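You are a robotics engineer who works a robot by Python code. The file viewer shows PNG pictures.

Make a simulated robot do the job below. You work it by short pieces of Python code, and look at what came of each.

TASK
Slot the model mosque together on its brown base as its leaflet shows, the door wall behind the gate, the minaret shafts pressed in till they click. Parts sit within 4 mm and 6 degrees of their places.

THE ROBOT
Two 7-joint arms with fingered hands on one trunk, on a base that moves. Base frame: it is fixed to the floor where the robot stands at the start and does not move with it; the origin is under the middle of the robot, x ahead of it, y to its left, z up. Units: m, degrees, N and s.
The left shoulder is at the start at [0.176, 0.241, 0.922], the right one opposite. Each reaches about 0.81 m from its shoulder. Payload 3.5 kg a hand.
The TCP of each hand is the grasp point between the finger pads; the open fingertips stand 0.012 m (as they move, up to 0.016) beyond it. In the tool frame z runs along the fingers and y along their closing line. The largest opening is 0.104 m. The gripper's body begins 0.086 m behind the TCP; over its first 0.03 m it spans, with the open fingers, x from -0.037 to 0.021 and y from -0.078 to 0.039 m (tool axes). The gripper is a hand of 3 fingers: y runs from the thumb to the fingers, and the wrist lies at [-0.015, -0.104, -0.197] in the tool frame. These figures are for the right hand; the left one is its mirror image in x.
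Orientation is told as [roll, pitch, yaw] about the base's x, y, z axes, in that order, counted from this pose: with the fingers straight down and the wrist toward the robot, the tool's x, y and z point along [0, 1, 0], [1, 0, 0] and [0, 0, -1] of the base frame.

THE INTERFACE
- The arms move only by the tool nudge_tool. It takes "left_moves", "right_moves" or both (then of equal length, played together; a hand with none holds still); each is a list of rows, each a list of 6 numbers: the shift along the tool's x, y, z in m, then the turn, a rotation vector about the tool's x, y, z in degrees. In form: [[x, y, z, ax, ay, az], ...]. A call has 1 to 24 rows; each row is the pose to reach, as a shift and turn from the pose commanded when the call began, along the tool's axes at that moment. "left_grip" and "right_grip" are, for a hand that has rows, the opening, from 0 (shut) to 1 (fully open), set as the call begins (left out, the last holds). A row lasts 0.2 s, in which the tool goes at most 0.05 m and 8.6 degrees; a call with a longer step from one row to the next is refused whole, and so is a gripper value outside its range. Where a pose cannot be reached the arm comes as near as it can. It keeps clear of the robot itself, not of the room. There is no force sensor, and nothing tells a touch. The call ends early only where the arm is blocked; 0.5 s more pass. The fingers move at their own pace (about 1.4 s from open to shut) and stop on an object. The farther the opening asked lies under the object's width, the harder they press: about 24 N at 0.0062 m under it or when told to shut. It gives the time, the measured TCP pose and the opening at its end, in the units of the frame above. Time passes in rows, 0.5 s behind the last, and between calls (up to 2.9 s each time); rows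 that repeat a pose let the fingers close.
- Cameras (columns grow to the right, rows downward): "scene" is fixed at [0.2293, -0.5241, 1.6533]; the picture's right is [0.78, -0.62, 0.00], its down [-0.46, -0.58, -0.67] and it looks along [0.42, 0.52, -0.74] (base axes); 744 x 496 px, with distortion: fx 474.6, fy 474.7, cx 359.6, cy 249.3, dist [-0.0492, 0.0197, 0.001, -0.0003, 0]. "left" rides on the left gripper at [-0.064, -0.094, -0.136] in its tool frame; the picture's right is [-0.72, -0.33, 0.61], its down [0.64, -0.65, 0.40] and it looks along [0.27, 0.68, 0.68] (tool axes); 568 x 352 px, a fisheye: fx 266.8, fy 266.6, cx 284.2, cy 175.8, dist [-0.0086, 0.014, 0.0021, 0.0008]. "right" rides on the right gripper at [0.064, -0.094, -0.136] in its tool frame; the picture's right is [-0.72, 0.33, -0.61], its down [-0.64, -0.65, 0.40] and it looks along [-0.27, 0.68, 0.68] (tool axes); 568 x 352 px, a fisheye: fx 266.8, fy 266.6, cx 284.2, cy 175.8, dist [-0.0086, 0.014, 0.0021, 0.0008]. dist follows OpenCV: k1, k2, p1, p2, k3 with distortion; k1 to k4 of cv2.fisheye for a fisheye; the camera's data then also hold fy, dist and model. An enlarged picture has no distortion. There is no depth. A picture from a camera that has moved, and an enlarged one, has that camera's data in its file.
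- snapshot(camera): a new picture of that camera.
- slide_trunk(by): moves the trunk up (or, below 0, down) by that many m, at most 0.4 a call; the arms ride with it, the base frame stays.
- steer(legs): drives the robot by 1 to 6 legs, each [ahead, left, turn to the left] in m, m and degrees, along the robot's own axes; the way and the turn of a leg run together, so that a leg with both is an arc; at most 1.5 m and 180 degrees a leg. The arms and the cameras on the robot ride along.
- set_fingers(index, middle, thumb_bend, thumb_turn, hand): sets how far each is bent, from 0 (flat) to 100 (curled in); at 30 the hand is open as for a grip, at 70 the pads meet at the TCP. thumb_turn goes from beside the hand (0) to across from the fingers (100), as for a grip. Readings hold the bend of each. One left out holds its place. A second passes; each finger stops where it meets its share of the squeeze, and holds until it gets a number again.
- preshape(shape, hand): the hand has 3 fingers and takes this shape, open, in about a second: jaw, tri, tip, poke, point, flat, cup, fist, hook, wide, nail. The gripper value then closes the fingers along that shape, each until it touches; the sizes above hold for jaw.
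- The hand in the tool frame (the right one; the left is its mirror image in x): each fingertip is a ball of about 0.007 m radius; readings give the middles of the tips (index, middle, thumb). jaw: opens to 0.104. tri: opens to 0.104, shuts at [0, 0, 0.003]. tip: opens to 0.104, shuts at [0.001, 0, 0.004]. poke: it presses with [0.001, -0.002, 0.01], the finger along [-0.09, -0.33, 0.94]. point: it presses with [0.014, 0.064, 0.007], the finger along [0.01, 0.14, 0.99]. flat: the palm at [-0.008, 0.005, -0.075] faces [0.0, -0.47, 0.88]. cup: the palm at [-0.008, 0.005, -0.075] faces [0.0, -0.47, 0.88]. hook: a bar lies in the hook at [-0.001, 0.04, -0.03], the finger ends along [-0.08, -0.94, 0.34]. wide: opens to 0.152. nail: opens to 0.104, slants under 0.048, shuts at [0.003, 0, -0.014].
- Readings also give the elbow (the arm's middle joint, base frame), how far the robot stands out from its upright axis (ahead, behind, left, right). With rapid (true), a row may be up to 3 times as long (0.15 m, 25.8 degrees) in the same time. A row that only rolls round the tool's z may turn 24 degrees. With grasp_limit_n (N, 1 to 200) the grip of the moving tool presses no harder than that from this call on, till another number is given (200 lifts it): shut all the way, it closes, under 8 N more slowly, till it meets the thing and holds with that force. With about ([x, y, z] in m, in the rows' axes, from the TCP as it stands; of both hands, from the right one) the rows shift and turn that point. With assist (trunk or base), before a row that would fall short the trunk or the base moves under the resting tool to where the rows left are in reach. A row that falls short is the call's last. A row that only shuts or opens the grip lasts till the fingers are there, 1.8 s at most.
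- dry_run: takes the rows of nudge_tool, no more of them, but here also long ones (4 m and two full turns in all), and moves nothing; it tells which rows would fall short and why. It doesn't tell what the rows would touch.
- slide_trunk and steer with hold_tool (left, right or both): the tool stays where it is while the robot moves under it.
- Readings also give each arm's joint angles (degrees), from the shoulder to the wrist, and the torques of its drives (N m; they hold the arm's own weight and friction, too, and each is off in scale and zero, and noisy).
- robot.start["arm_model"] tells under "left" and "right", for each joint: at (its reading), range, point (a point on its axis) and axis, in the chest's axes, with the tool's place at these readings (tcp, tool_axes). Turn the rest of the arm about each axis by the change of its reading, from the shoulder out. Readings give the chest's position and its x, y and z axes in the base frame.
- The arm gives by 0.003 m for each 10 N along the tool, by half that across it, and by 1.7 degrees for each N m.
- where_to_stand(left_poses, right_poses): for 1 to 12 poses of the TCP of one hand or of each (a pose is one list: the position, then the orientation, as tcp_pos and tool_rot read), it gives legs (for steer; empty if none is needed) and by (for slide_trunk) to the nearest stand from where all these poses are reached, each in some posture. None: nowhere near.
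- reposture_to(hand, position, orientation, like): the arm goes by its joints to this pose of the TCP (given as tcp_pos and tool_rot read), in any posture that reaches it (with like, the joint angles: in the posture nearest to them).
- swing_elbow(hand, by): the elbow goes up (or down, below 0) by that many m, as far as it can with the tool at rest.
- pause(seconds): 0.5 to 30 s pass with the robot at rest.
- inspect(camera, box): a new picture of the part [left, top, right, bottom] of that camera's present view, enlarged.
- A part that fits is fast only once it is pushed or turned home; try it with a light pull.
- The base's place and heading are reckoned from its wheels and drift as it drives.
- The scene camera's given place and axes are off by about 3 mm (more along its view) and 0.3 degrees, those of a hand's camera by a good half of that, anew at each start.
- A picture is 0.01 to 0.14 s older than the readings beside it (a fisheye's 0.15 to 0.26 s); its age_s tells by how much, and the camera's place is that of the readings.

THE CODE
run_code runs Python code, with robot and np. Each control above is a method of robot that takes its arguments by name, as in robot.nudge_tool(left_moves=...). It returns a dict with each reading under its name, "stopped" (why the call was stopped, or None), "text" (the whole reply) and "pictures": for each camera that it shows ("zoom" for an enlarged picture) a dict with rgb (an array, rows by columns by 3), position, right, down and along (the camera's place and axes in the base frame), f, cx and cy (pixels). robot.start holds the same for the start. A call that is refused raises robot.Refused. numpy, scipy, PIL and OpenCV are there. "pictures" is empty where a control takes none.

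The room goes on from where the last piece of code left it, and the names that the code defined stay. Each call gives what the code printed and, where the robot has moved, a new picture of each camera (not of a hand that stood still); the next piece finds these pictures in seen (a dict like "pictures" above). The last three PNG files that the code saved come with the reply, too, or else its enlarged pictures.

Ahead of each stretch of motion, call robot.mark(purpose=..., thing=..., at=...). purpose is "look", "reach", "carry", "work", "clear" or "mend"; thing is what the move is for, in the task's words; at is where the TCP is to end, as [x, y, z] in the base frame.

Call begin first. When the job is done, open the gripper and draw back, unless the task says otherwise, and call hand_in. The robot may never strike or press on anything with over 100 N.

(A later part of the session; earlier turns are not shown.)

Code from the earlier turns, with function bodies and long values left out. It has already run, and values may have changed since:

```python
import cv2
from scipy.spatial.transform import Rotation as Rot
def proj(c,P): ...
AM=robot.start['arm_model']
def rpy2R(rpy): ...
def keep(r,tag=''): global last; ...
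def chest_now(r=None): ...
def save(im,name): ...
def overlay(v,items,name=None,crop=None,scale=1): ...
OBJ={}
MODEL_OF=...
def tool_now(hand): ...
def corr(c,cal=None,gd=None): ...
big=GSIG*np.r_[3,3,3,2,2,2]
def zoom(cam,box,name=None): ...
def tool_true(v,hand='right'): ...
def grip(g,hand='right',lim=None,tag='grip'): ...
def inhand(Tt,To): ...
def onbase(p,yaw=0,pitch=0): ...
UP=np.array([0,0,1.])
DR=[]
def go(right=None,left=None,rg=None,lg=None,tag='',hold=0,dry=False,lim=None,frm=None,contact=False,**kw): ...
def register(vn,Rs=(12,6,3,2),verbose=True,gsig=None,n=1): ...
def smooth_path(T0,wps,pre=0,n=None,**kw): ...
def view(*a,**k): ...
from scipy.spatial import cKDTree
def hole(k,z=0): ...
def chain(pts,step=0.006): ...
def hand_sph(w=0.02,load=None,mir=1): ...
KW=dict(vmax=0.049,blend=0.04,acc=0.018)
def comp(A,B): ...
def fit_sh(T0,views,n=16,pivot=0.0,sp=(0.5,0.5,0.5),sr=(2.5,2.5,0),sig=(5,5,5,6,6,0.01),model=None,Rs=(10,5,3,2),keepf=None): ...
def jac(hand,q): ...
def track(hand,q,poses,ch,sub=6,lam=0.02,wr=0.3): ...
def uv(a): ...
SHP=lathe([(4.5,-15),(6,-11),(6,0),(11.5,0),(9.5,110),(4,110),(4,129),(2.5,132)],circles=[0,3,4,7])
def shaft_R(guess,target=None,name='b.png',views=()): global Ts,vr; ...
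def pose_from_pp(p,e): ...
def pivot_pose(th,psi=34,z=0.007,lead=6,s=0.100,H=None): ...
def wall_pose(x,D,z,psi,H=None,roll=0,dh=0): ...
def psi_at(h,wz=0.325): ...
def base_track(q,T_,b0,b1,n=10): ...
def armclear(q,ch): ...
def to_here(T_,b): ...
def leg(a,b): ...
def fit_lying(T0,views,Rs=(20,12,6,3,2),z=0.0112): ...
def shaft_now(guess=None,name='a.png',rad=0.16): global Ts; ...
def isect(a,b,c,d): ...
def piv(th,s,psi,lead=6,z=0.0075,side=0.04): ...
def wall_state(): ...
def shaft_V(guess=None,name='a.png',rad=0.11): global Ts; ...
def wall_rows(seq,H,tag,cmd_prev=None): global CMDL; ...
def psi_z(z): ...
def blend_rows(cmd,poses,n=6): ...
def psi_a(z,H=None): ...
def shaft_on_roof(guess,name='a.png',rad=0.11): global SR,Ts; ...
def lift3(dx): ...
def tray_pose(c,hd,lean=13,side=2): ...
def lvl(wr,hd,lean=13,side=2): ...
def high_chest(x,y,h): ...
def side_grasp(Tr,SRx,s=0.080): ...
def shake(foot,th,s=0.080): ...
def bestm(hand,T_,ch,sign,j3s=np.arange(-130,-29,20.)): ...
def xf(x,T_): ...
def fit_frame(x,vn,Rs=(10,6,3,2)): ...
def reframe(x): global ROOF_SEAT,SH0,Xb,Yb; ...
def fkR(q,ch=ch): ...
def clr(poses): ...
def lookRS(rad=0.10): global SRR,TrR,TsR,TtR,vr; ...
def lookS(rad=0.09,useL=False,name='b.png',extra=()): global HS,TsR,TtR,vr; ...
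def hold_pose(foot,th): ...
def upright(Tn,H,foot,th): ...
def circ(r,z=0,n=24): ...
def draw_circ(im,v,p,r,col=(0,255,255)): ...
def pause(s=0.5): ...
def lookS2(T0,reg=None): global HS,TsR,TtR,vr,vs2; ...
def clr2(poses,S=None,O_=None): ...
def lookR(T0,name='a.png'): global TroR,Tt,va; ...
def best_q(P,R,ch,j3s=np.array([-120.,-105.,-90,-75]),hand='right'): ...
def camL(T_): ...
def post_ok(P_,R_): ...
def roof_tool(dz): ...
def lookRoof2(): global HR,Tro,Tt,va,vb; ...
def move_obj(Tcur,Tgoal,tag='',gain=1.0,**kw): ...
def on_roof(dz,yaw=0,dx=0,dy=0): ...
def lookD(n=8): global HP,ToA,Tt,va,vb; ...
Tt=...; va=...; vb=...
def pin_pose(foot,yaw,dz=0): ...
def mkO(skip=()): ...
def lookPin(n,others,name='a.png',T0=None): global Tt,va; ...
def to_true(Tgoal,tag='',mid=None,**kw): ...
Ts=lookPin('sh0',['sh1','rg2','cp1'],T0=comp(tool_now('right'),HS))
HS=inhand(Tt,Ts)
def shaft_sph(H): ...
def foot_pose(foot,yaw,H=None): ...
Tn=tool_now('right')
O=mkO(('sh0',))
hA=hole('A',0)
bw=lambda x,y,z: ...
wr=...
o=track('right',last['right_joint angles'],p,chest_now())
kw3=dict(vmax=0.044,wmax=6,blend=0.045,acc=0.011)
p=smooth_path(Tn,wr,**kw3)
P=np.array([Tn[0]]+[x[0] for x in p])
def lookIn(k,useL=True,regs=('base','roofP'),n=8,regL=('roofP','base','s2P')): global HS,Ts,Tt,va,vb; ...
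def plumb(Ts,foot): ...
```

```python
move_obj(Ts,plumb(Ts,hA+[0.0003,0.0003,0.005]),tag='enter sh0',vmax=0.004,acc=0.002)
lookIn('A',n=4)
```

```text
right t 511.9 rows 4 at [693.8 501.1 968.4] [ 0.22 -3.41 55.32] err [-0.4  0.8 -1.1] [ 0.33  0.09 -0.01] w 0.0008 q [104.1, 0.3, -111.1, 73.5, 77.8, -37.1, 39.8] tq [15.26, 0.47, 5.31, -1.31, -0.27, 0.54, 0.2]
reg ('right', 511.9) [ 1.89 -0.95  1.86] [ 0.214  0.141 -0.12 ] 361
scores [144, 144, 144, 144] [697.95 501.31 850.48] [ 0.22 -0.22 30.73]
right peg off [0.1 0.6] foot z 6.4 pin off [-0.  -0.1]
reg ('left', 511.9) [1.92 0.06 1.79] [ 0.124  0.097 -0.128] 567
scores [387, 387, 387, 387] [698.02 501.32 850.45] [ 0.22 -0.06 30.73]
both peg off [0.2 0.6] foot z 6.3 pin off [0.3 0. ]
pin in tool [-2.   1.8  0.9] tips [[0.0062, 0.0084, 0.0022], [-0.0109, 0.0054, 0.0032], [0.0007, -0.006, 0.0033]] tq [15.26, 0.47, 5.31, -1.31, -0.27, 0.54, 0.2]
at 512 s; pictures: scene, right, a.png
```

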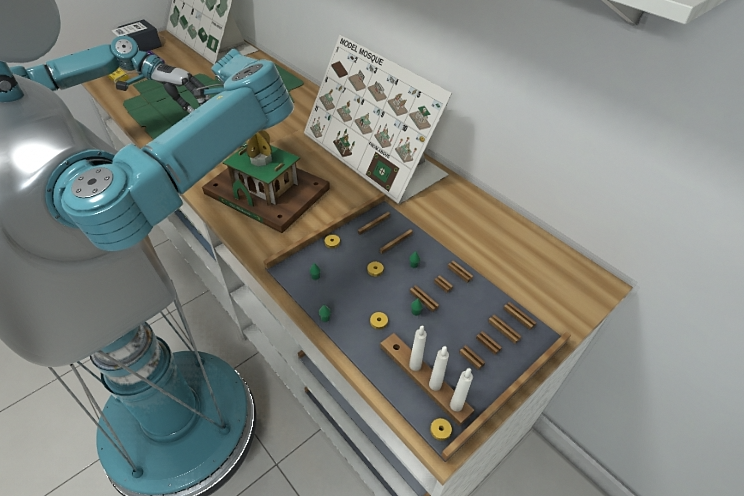

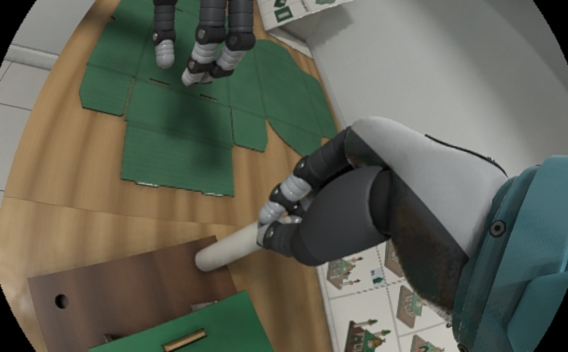

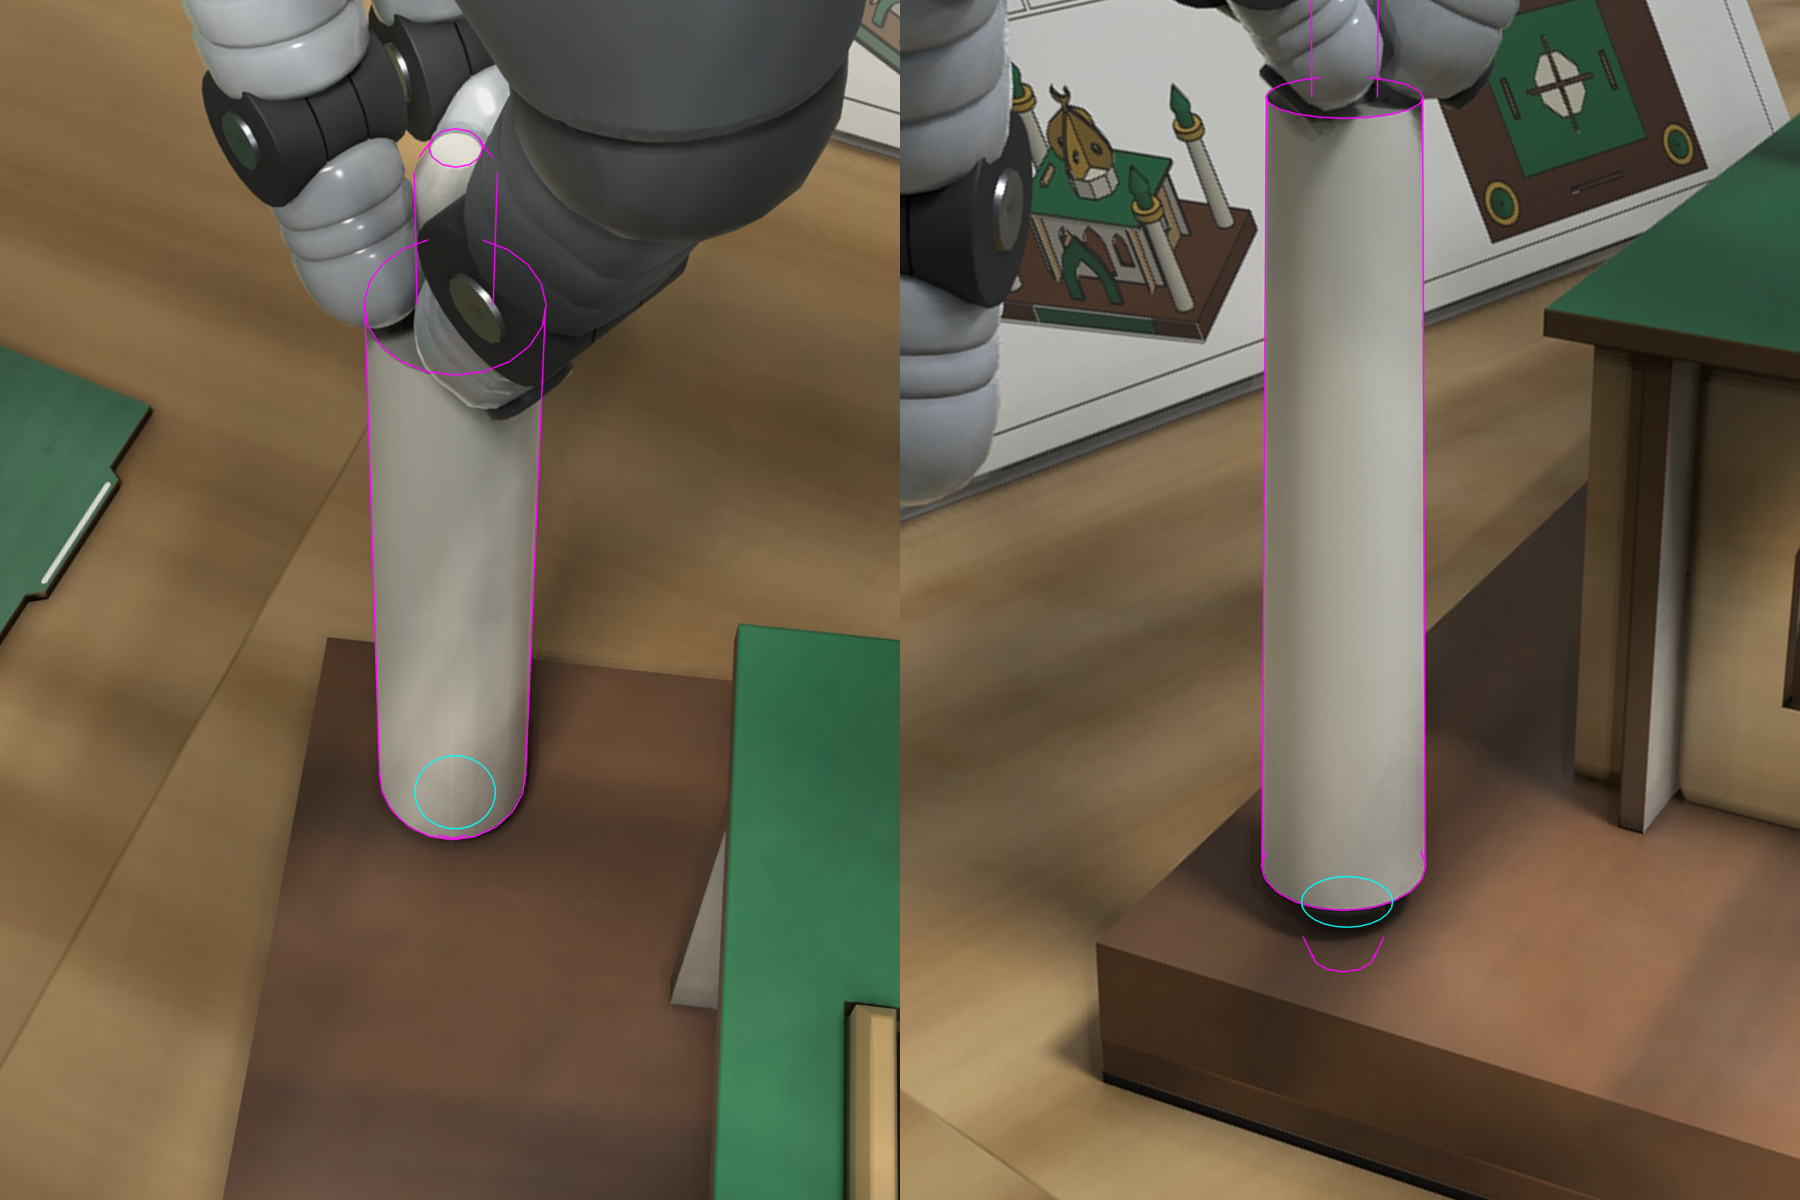

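```python
robot.mark(purpose='work',thing='minaret shaft',at=[float(x) for x in tool_now('right')[0]-[0,0,0.0065]])
def force(tq0,tq1,q):
    ch=chest_now();_,_,J=jac('right',np.array(q,float));Jw=ch[1]@J[:3];d=np.array(tq1)-np.array(tq0);w=np.array([1,1,1,1,3,3,3.])
    F=np.linalg.lstsq((Jw.T*w[:,None]),d*w,rcond=None)[0];return np.round(F,1)
tq0=last['right_joint torques'];Tn=tool_now('right')
go(right=[(Tn[0]+[0,0,-0.0095],Tn[1])],frm=Tn,tag='press sh0',vmax=0.003,acc=0.002,contact=True)
print('force',force(tq0,last['right_joint torques'],last['right_joint angles']))
lookIn('A',n=4)
```

```text
right t 513.1 rows 4 at [693.7 501.4 965.1] [ 0.21 -3.71 55.22] err [-0.1  0.3  6.2] [ 0.24 -0.18 -0.1 ] w 0.0 q [103.4, 0.1, -111.2, 73.0, 76.8, -36.7, 40.2] tq [9.98, -0.39, 2.23, 0.61, 0.27, -0.07, 0.05]
force [-1.3  1.  -9.8]
reg ('right', 513.1) [ 2.39 -0.6  -1.34] [ 0.164  0.153 -0.073] 363
scores [152, 152, 152, 152] [697.96 500.89 844.3 ] [-0.   -0.04 30.68]
right peg off [0.1 0.1] foot z 0.2 pin off [0.1 0. ]
reg ('left', 513.1) [ 2.6  -0.44  2.56] [ 0.175  0.16  -0.188] 559
scores [377, 377, 377, 377] [698.17 501.   844.25] [ 0.02  0.09 30.68]
both peg off [0.3 0.2] foot z 0.1 pin off [0.5 0.2]
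pin in tool [-2.1  1.5  0.4] tips [[0.0058, 0.0064, 0.0035], [-0.0093, 0.0043, 0.0018], [0.0006, -0.0062, 0.0035]] tq [9.98, -0.39, 2.23, 0.61, 0.27, -0.07, 0.05]
at 513 s; pictures: scene, right, a.png
```

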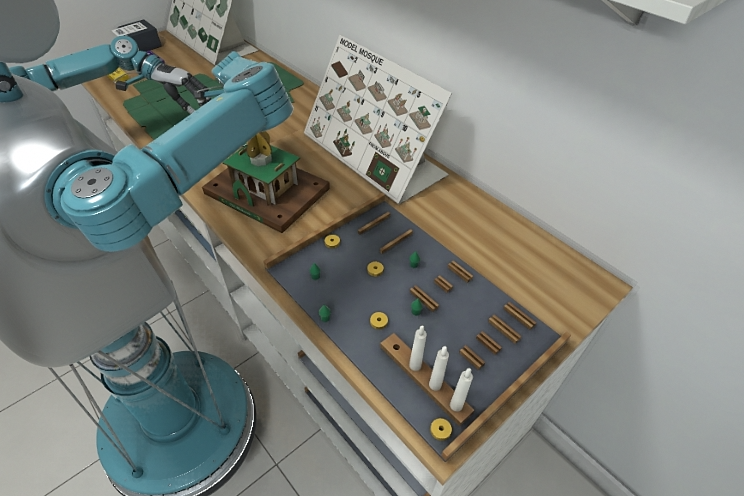

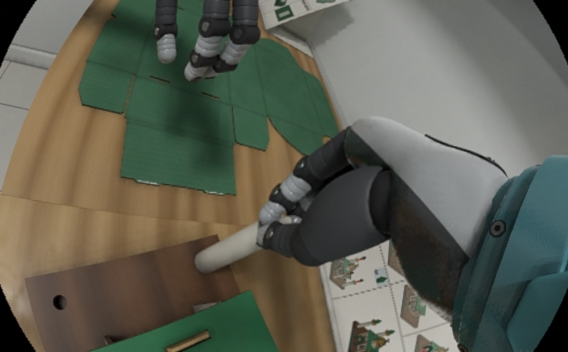

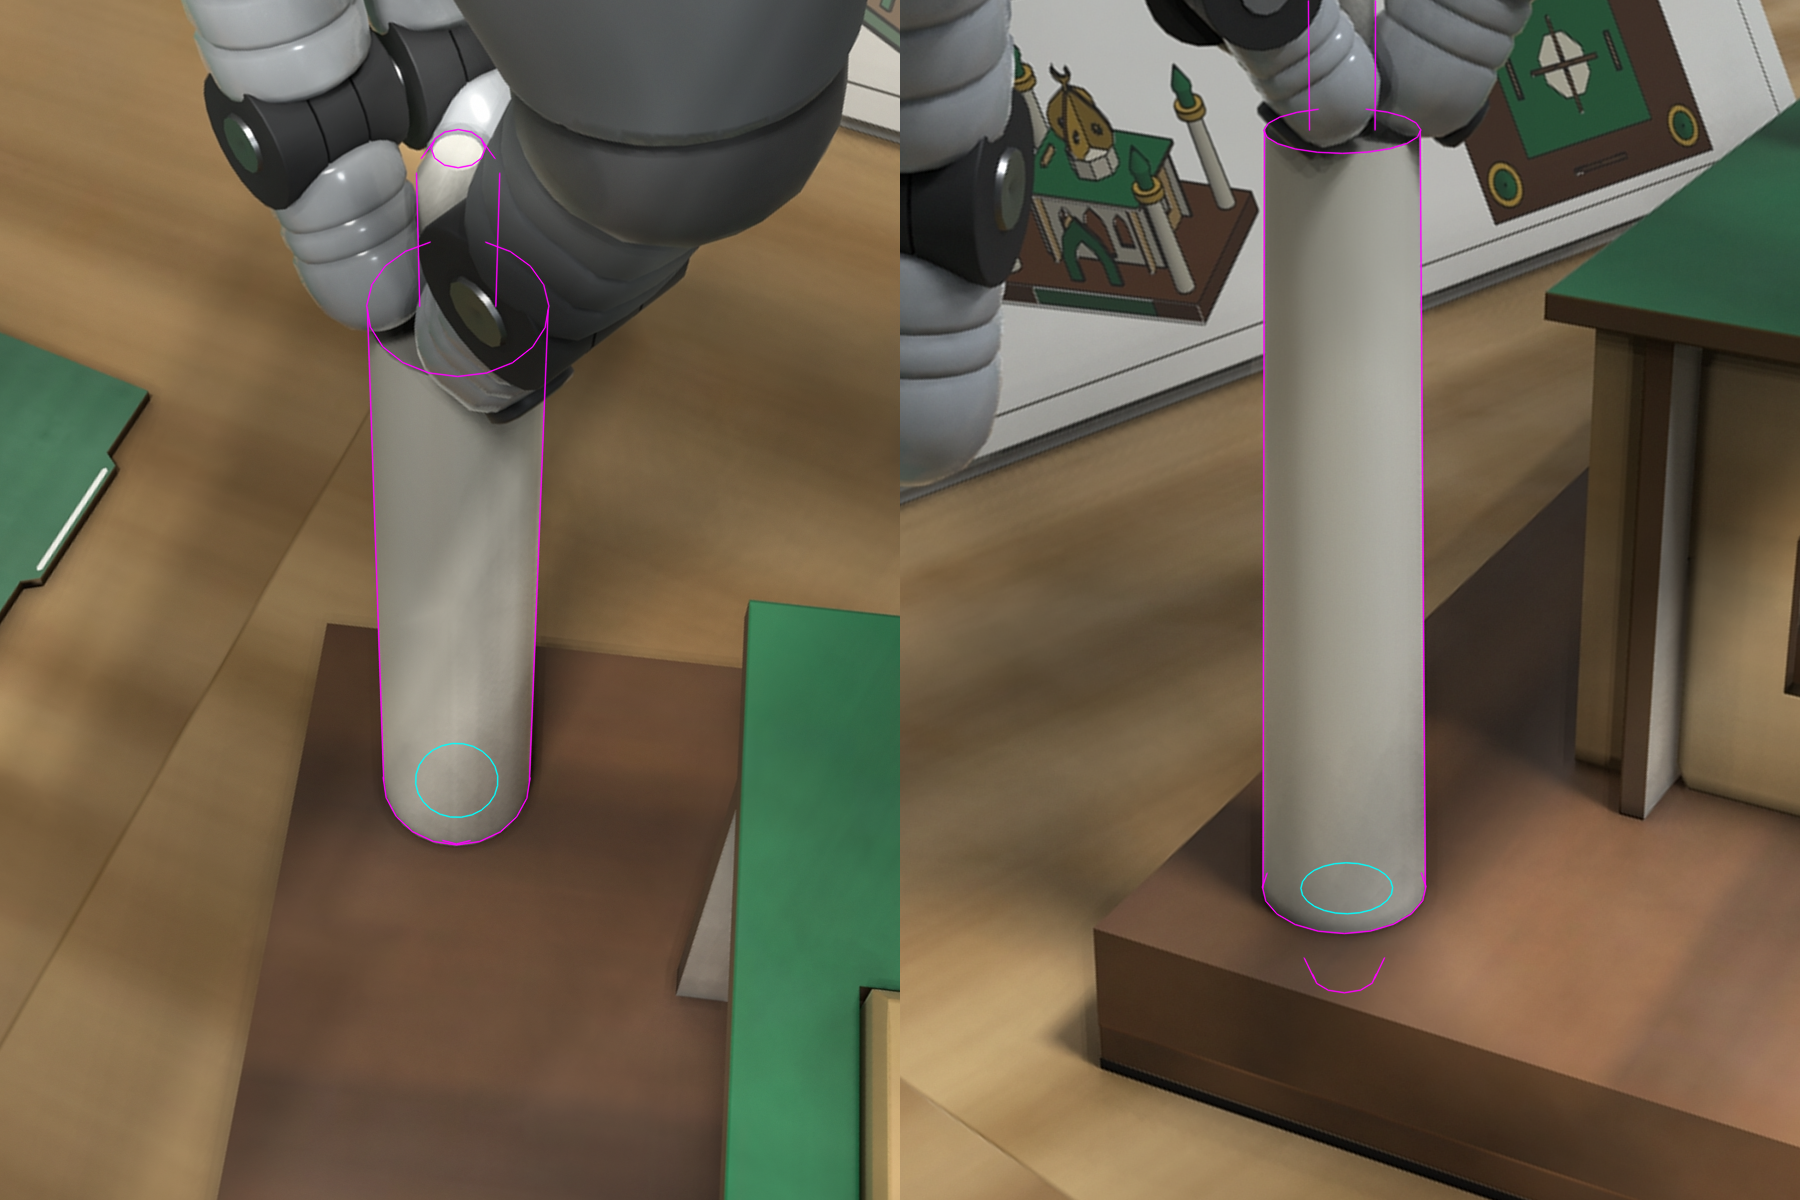

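```python
def vert(dzs,tag,**kw):
    Tn=tool_now('right');rows=[[float(x) for x in np.r_[Tn[1].T@np.array([0,0,dz]),0,0,0]] for dz in dzs]
    r=keep(robot.nudge_tool(right_moves=rows,**kw),tag);DR.clear()
    print(tag,'t',r['clock'],'tcp',r['right_tcp_pos'],'tips',r['right_fingertips'],'force',force(tq0,r['right_joint torques'],r['right_joint angles']));return r
vert([-0.002,-0.004],'press home')
lookIn('A',n=2)
```

```text
press home t 513.9 tcp [0.6938, 0.5021, 0.9642] tips [[0.0062, 0.0066, 0.0029], [-0.0093, 0.0043, 0.0018], [0.0006, -0.0062, 0.0035]] force [  1.    2.9 -17.4]
reg ('right', 513.9) [ 2.39 -1.15 -1.77] [ 0.141  0.119 -0.05 ] 368
scores [146, 146] [698.08 500.9  844.18] [-0.01 -0.07 30.71]
right peg off [0.3 0.1] foot z 0.0 pin off [0.1 0. ]
reg ('left', 513.9) [ 2.43 -0.82  2.4 ] [ 0.151  0.172 -0.159] 565
scores [382, 382, 382, 279] [698.13 500.9  844.16] [-0.01  0.13 30.71]
both peg off [0.3 0.1] foot z 0.0 pin off [0.5 0.2]
pin in tool [-2.3  1.   0.6] tips [[0.0062, 0.0066, 0.0029], [-0.0093, 0.0043, 0.0018], [0.0006, -0.0062, 0.0035]] tq [6.86, -0.42, -0.15, 0.48, 0.21, -0.55, 0.01]
at 514 s; pictures: scene, a.png
```

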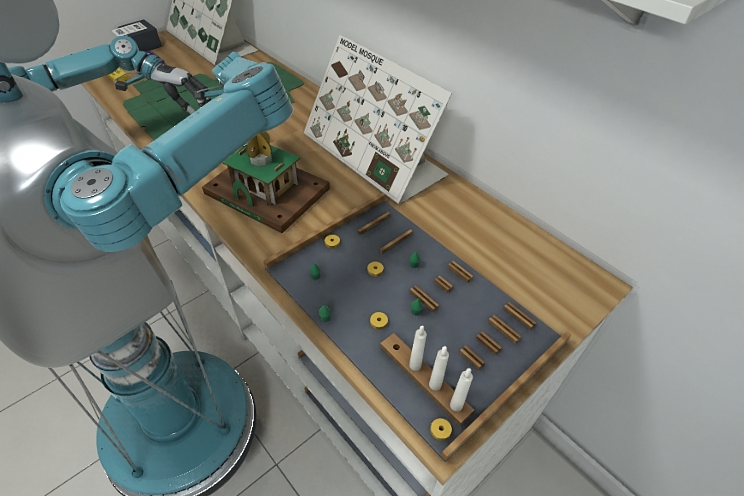

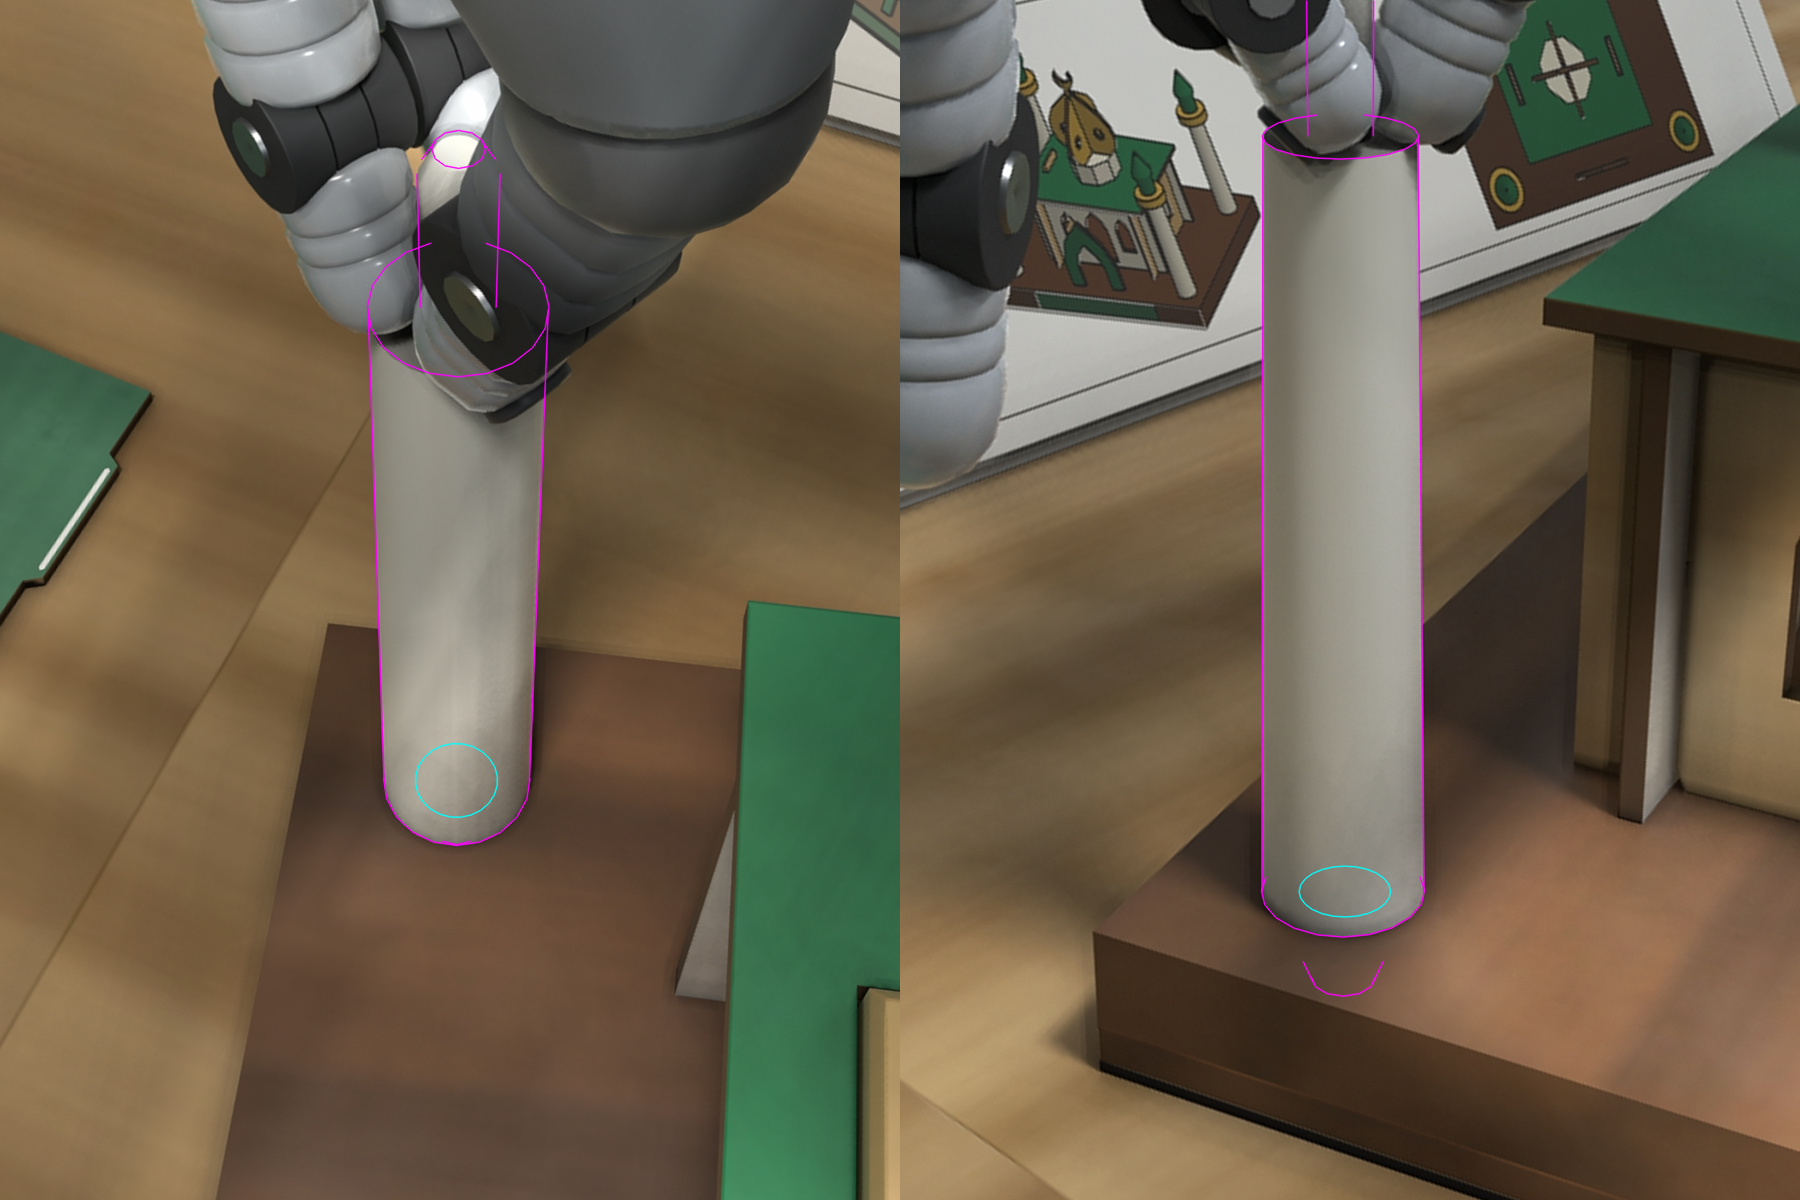

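```python
vert([0.004,0.0075,0.0094],'light pull')
lookIn('A',n=4)
```

```text
light pull t 515.0 tcp [0.6931, 0.4991, 0.9651] tips [[0.0059, 0.007, 0.0034], [-0.0125, 0.0056, 0.0033], [0.0001, -0.0062, 0.0021]] force [-0.3 -1.4  1. ]
reg ('right', 515.0) [ 0.31 -0.53 -0.34] [ 0.188  0.135 -0.116] 358
scores [146, 146, 146, 38] [697.67 500.77 844.79] [ 0.23 -0.08 30.78]
right peg off [-0.2  0. ] foot z 0.7 pin off [-0.1 -0.5]
reg ('left', 515.0) [1.49 0.03 2.36] [ 0.123  0.059 -0.124] 576
scores [366, 366, 366, 366] [698.15 500.99 844.21] [ 0.24  0.12 30.78]
both peg off [0.3 0.2] foot z 0.1 pin off [ 0.8 -0.1]
pin in tool [-2.8  2.   1.6] tips [[0.0059, 0.007, 0.0034], [-0.0125, 0.0056, 0.0033], [0.0001, -0.0062, 0.0021]] tq [15.61, 1.11, 5.21, -1.06, -0.31, 0.44, 0.12]
at 515 s; pictures: scene, a.png
```

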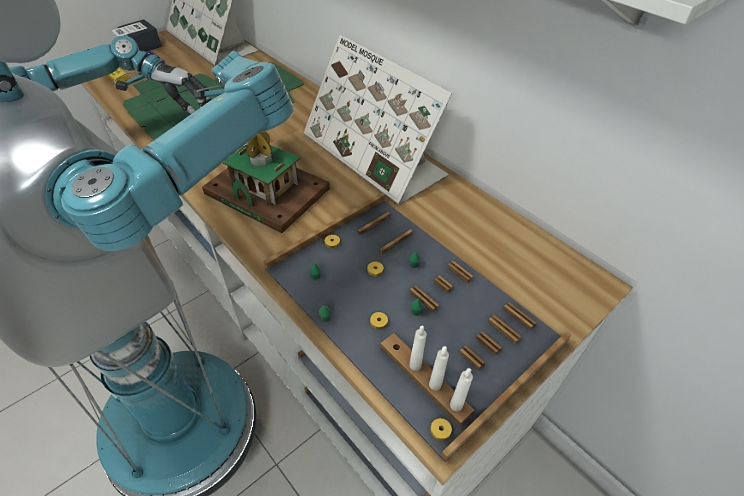

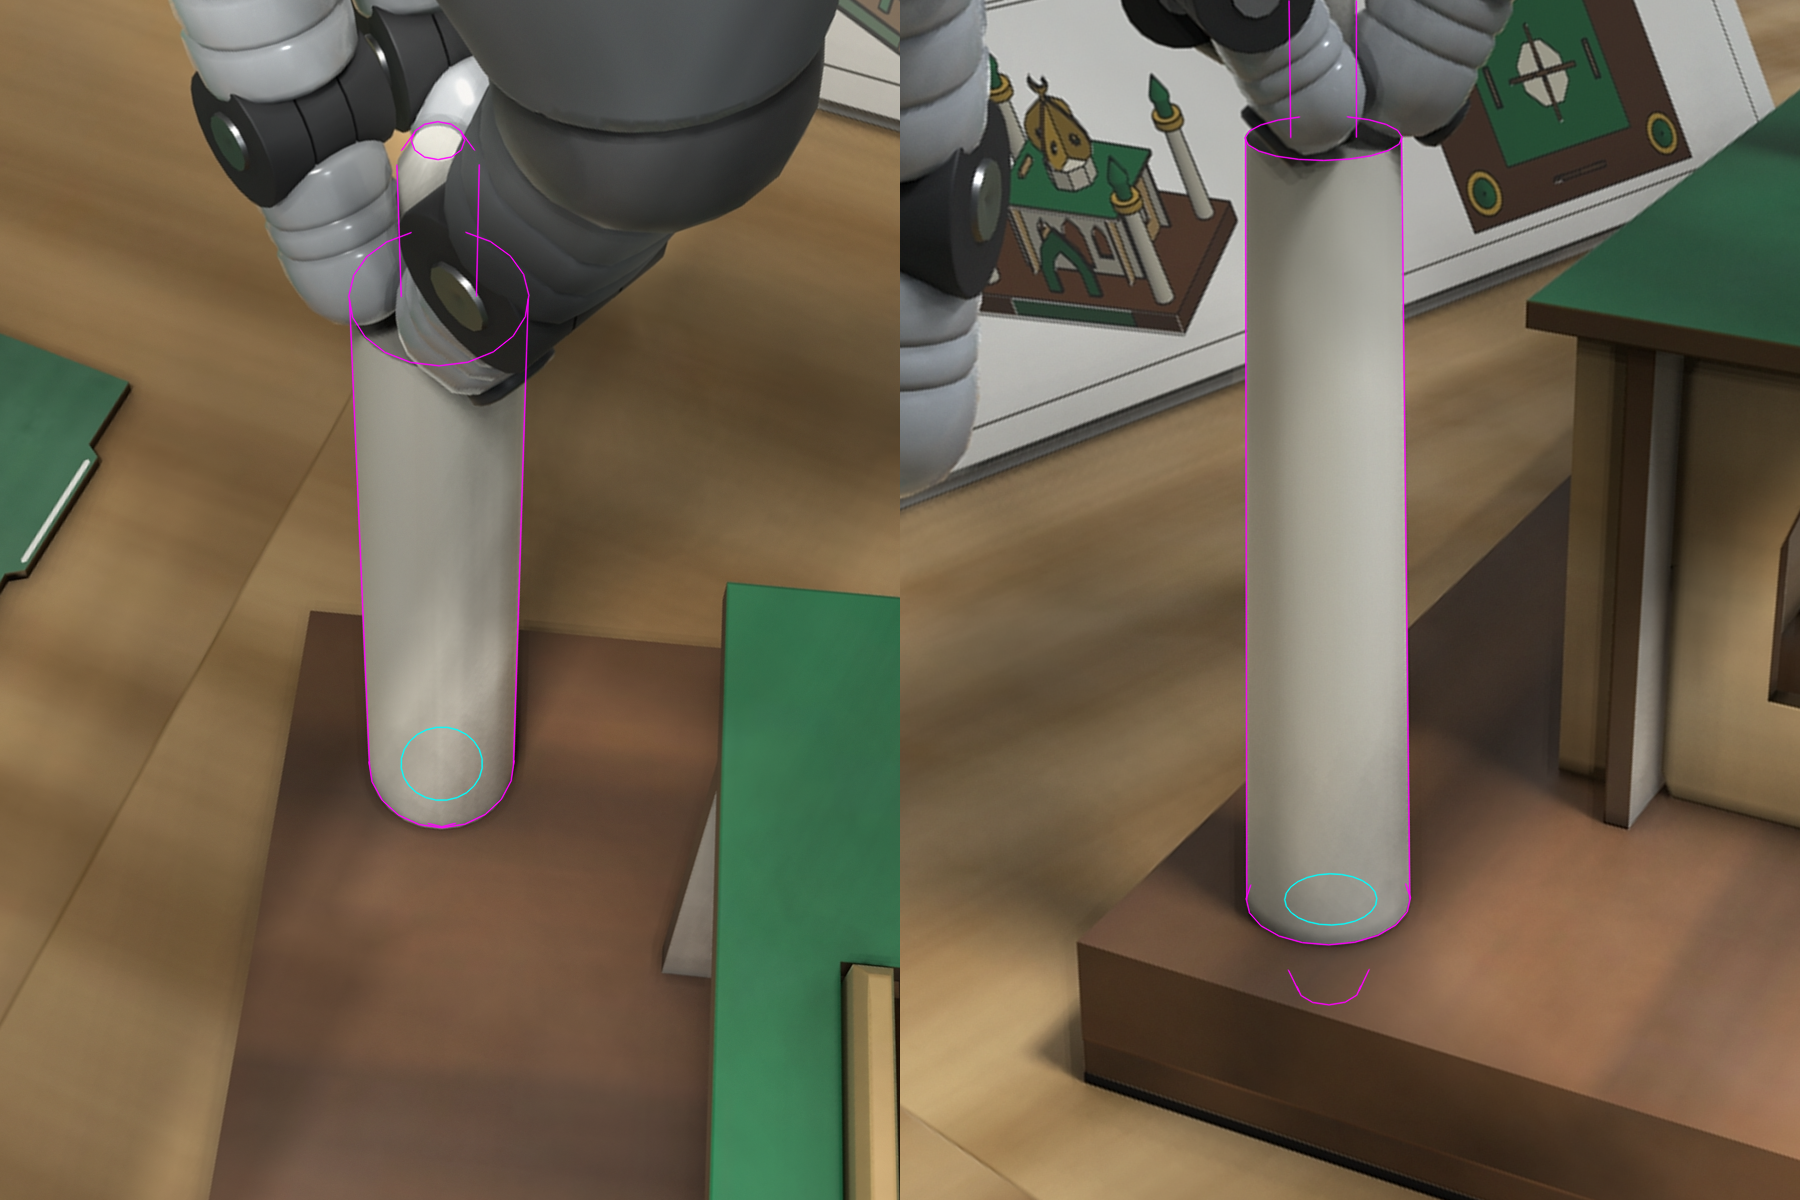

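```python
cl_=robot.snapshot(camera='left')['pictures']['left'];px=proj(corr(dict(cl_,cam='left')),[hA])[0];print(px)
box=[px[0]-30,px[1]-30,px[0]+30,px[1]+30]
zA=zoom('left',box)['rgb'].copy()
vert([0.0011,0.0022],'light pull')
zB=zoom('left',box)['rgb'].copy()
lookIn('A',n=4)
print(zA.shape);f=lambda a:cv2.resize(a,None,fx=700/a.shape[1],fy=700/a.shape[1],interpolation=cv2.INTER_CUBIC)
save(np.hstack([f(zA),f(zB)]),'b.png')
```

```text
[358.9676 205.8562]
light pull t 515.8 tcp [0.6932, 0.5, 0.9661] tips [[0.0062, 0.0078, 0.0035], [-0.0112, 0.0045, 0.0025], [-0.0001, -0.0064, 0.0025]] force [-0.9  0.5  5.2]
reg ('right', 515.8) [ 2.26 -0.74 -1.15] [ 0.275  0.052 -0.038] 369
scores [147, 147, 138, 25] [697.97 500.86 844.28] [ 0.23 -0.06 30.7 ]
right peg off [0.1 0.1] foot z 0.2 pin off [ 0.3 -0.4]
reg ('left', 515.8) [ 1.41 -0.08  2.72] [ 0.175  0.042 -0.11 ] 584
scores [379, 379, 379, 379] [698.19 500.96 844.19] [ 0.23  0.1  30.7 ]
both peg off [0.3 0.2] foot z 0.1 pin off [ 0.8 -0.2]
pin in tool [-2.1  1.9  1.6] tips [[0.0062, 0.0078, 0.0035], [-0.0112, 0.0045, 0.0025], [-0.0001, -0.0064, 0.0025]] tq [17.48, 0.44, 7.43, -0.88, -0.37, 1.24, 0.27]
(568, 568, 3)
at 516 s; pictures: scene, a.png, b.png
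```

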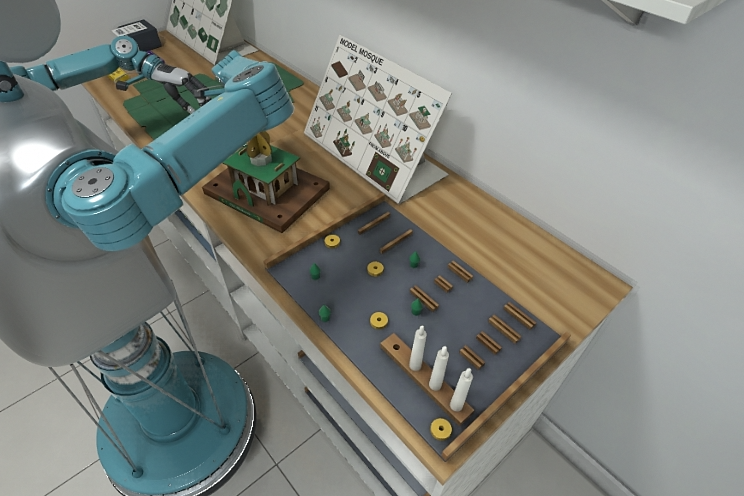

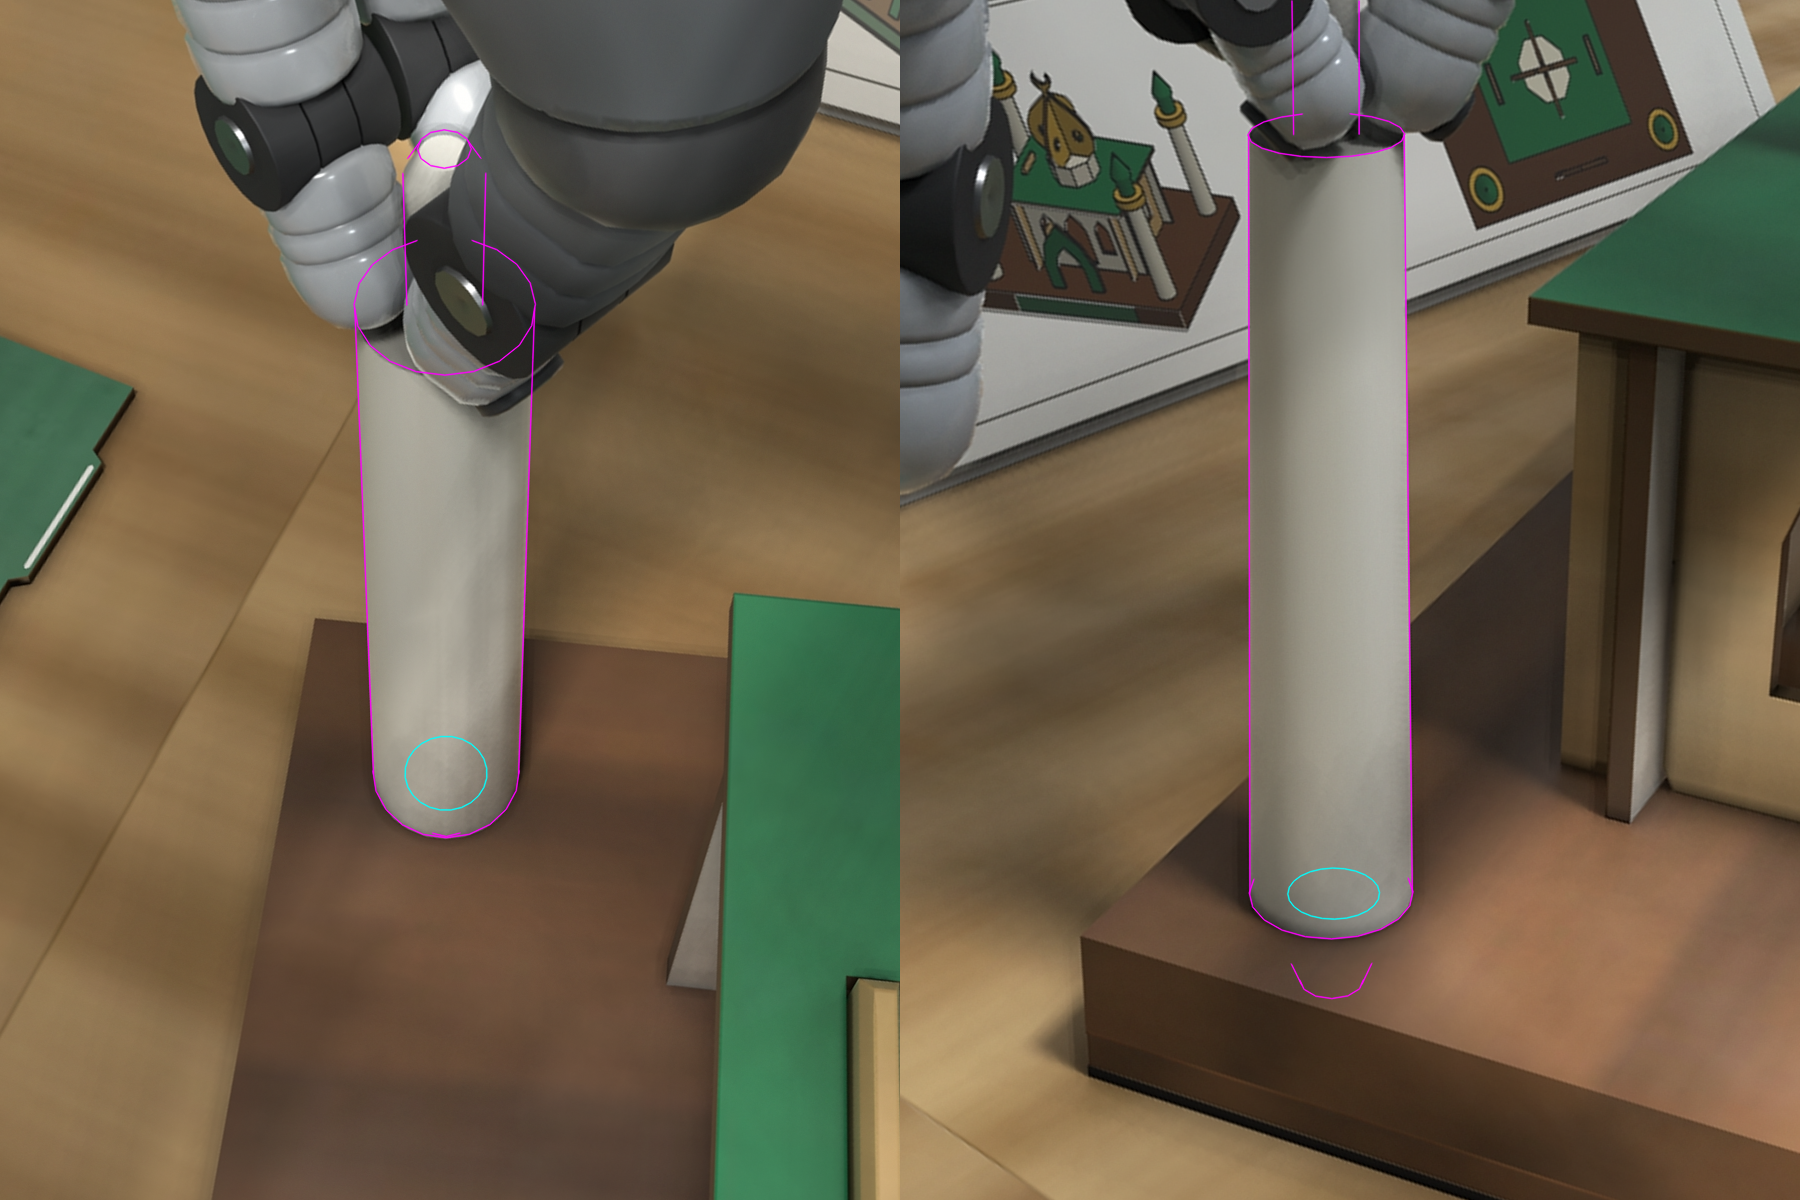

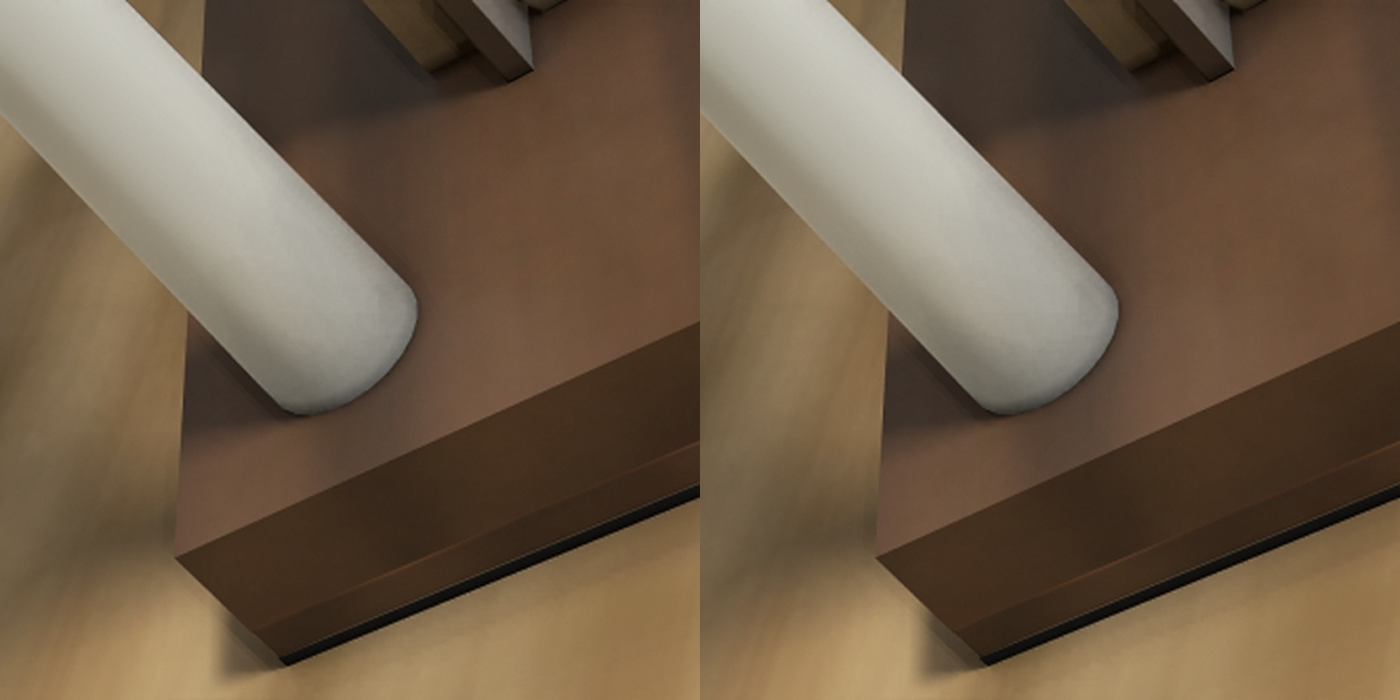

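```python
OBJ['shA']=(hole('A',0)+[0.0003,0.0002,0],Ts[1]);MODEL_OF['shA']=MODEL_OF['sh1']
_mkO=mkO
def mkO(skip=()):
    O_=_mkO(skip)
    for k in list(O_):
        if k in skip or (k[:2] in('sh','rg','cp') and k not in OBJ): O_.pop(k)
    a=np.arange(10)*np.pi/5
    for k in 'ABCD':
        if 'sh'+k in OBJ:
            P_=[[r*np.cos(t),r*np.sin(t),z] for z,r in [(z,0.0115-0.002*z/0.11) for z in np.linspace(0,0.11,16)]+[(z,0.004) for z in (0.115,0.12,0.125,0.132)] for t in a]
            if 'rg'+k in OBJ: P_+=[[0.018*np.cos(t),0.018*np.sin(t),z] for z in(0.11,0.119) for t in np.arange(20)*np.pi/10]
            if 'cp'+k in OBJ: P_+=[[r*np.cos(t),r*np.sin(t),0.119+z] for z,r in[(0.005,.0094),(.013,.0094),(.0205,.0122),(.03,.008),(.04,.004),(.047,.001)] for t in a]
            O_['sh'+k]=cKDTree(hole(k,0)+np.array(P_))
    return O_
def plan(Tn,wr,S,kw,pre=0):
    p=smooth_path(Tn,wr,pre=pre,**kw);o=track('right',last['right_joint angles'],p,chest_now());Q=np.array([x[0] for x in o]);lo,hi=np.array(AM['right']['range']).T
    cl=clr2(smooth_path(Tn,wr,n=90,**kw),S);P=np.array([Tn[0]]+[x[0] for x in p])
    print('rows',len(p),{k:v for k,v in cl.items() if v[0]<45},'q end',np.round(Q[-1]).astype(int).tolist(),'margin',round(np.minimum(Q-lo,hi-Q).min()),'j6max',round(Q[:,5].max()),'err',round(max(x[1] for x in o)*1000,1),'acc',round(np.linalg.norm(np.diff(P,2,axis=0),axis=1).max()*1000));return p
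Tn=tool_now('right');O=mkO();H_=pin_pose(OBJ['sh1'][0],20,0.03)
wr=[(Tn[0]+[0,0,0.045],Tn[1]),(bw(0.085,-0.05,1.035),rpy2R([0,0,45])),(H_[0]+[0.01,0.04,0.02],H_[1]),H_]
p=plan(Tn,wr,hand_sph(0.024),KW,pre=2)
```

```text
rows 22 {'house': (38, 0), 'dome': (27, 17), 'sh1': (15, 89), 'sh2': (43, 89), 'roof': (39, 0), 'shA': (5, 0)} q end [131, 117, -109, 97, 95, -71, -31] margin 21 j6max -38 err 0.2 acc 36
at 516 s; pictures: none, as the robot has not moved
```

```python
robot.mark(purpose='clear',thing='minaret shaft',at=[float(x) for x in Tn[0]+[0,0,0.045]])
grip(0.22)
Tn=tool_now('right')
wr=[(Tn[0]+[0,0,0.045],Tn[1]),(bw(0.09,-0.05,1.035),rpy2R([0,0,45])),(H_[0]+[0.01,0.04,0.02],H_[1]),H_]
z=view('left',hA+[0,0,0.118],0.04,W=800,H=700,up=UP);save(z['rgb'],'b.png')
if last['right_width']>0.018:
    robot.mark(purpose='reach',thing='minaret shaft',at=[float(x) for x in pin_pose(OBJ['sh1'][0],20)[0]])
    DR.clear();go(right=wr,frm=Tn,tag='to sh1',**KW)
    Ts=lookPin('sh1',['sh1','sh2','rg2','cp1'])
```

```text
t 517.0 w 0.0225 [62.0, 61.0, 62.0, 100.0] [[0.0061, 0.0181, 0.0038], [-0.0107, 0.0184, 0.0041], [0.0003, -0.0188, 0.0028]] [0.6938, 0.5009, 0.9679] [0.2, -3.4, 55.3]
right t 521.4 rows 20 at [ 585.8 -256.7  998.5] [-0.31  0.09 19.9 ] err [-0.7 -1.7  1.7] [-0.32 -0.03 -0.1 ] w 0.0217 q [132.9, 118.0, -109.9, 96.5, 93.6, -72.0, -31.5] tq [0.98, -8.42, 5.84, 2.01, 0.24, 0.4, 0.19]
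reg ('right', 521.4) [-2.48  2.64  6.88] [ 0.206 -0.065 -0.064] 61
scores [127, 127, 21, 14, 13] [ 585.73 -259.07  849.75] [ 0.1  -0.01 -1.24]
pin in tool [-5.9  0.2 36.7] foot off [-2.9 -2.1  5.4] axis [-0.    -0.002  1.   ]
at 521 s; pictures: scene, right, b.png, a.png
```

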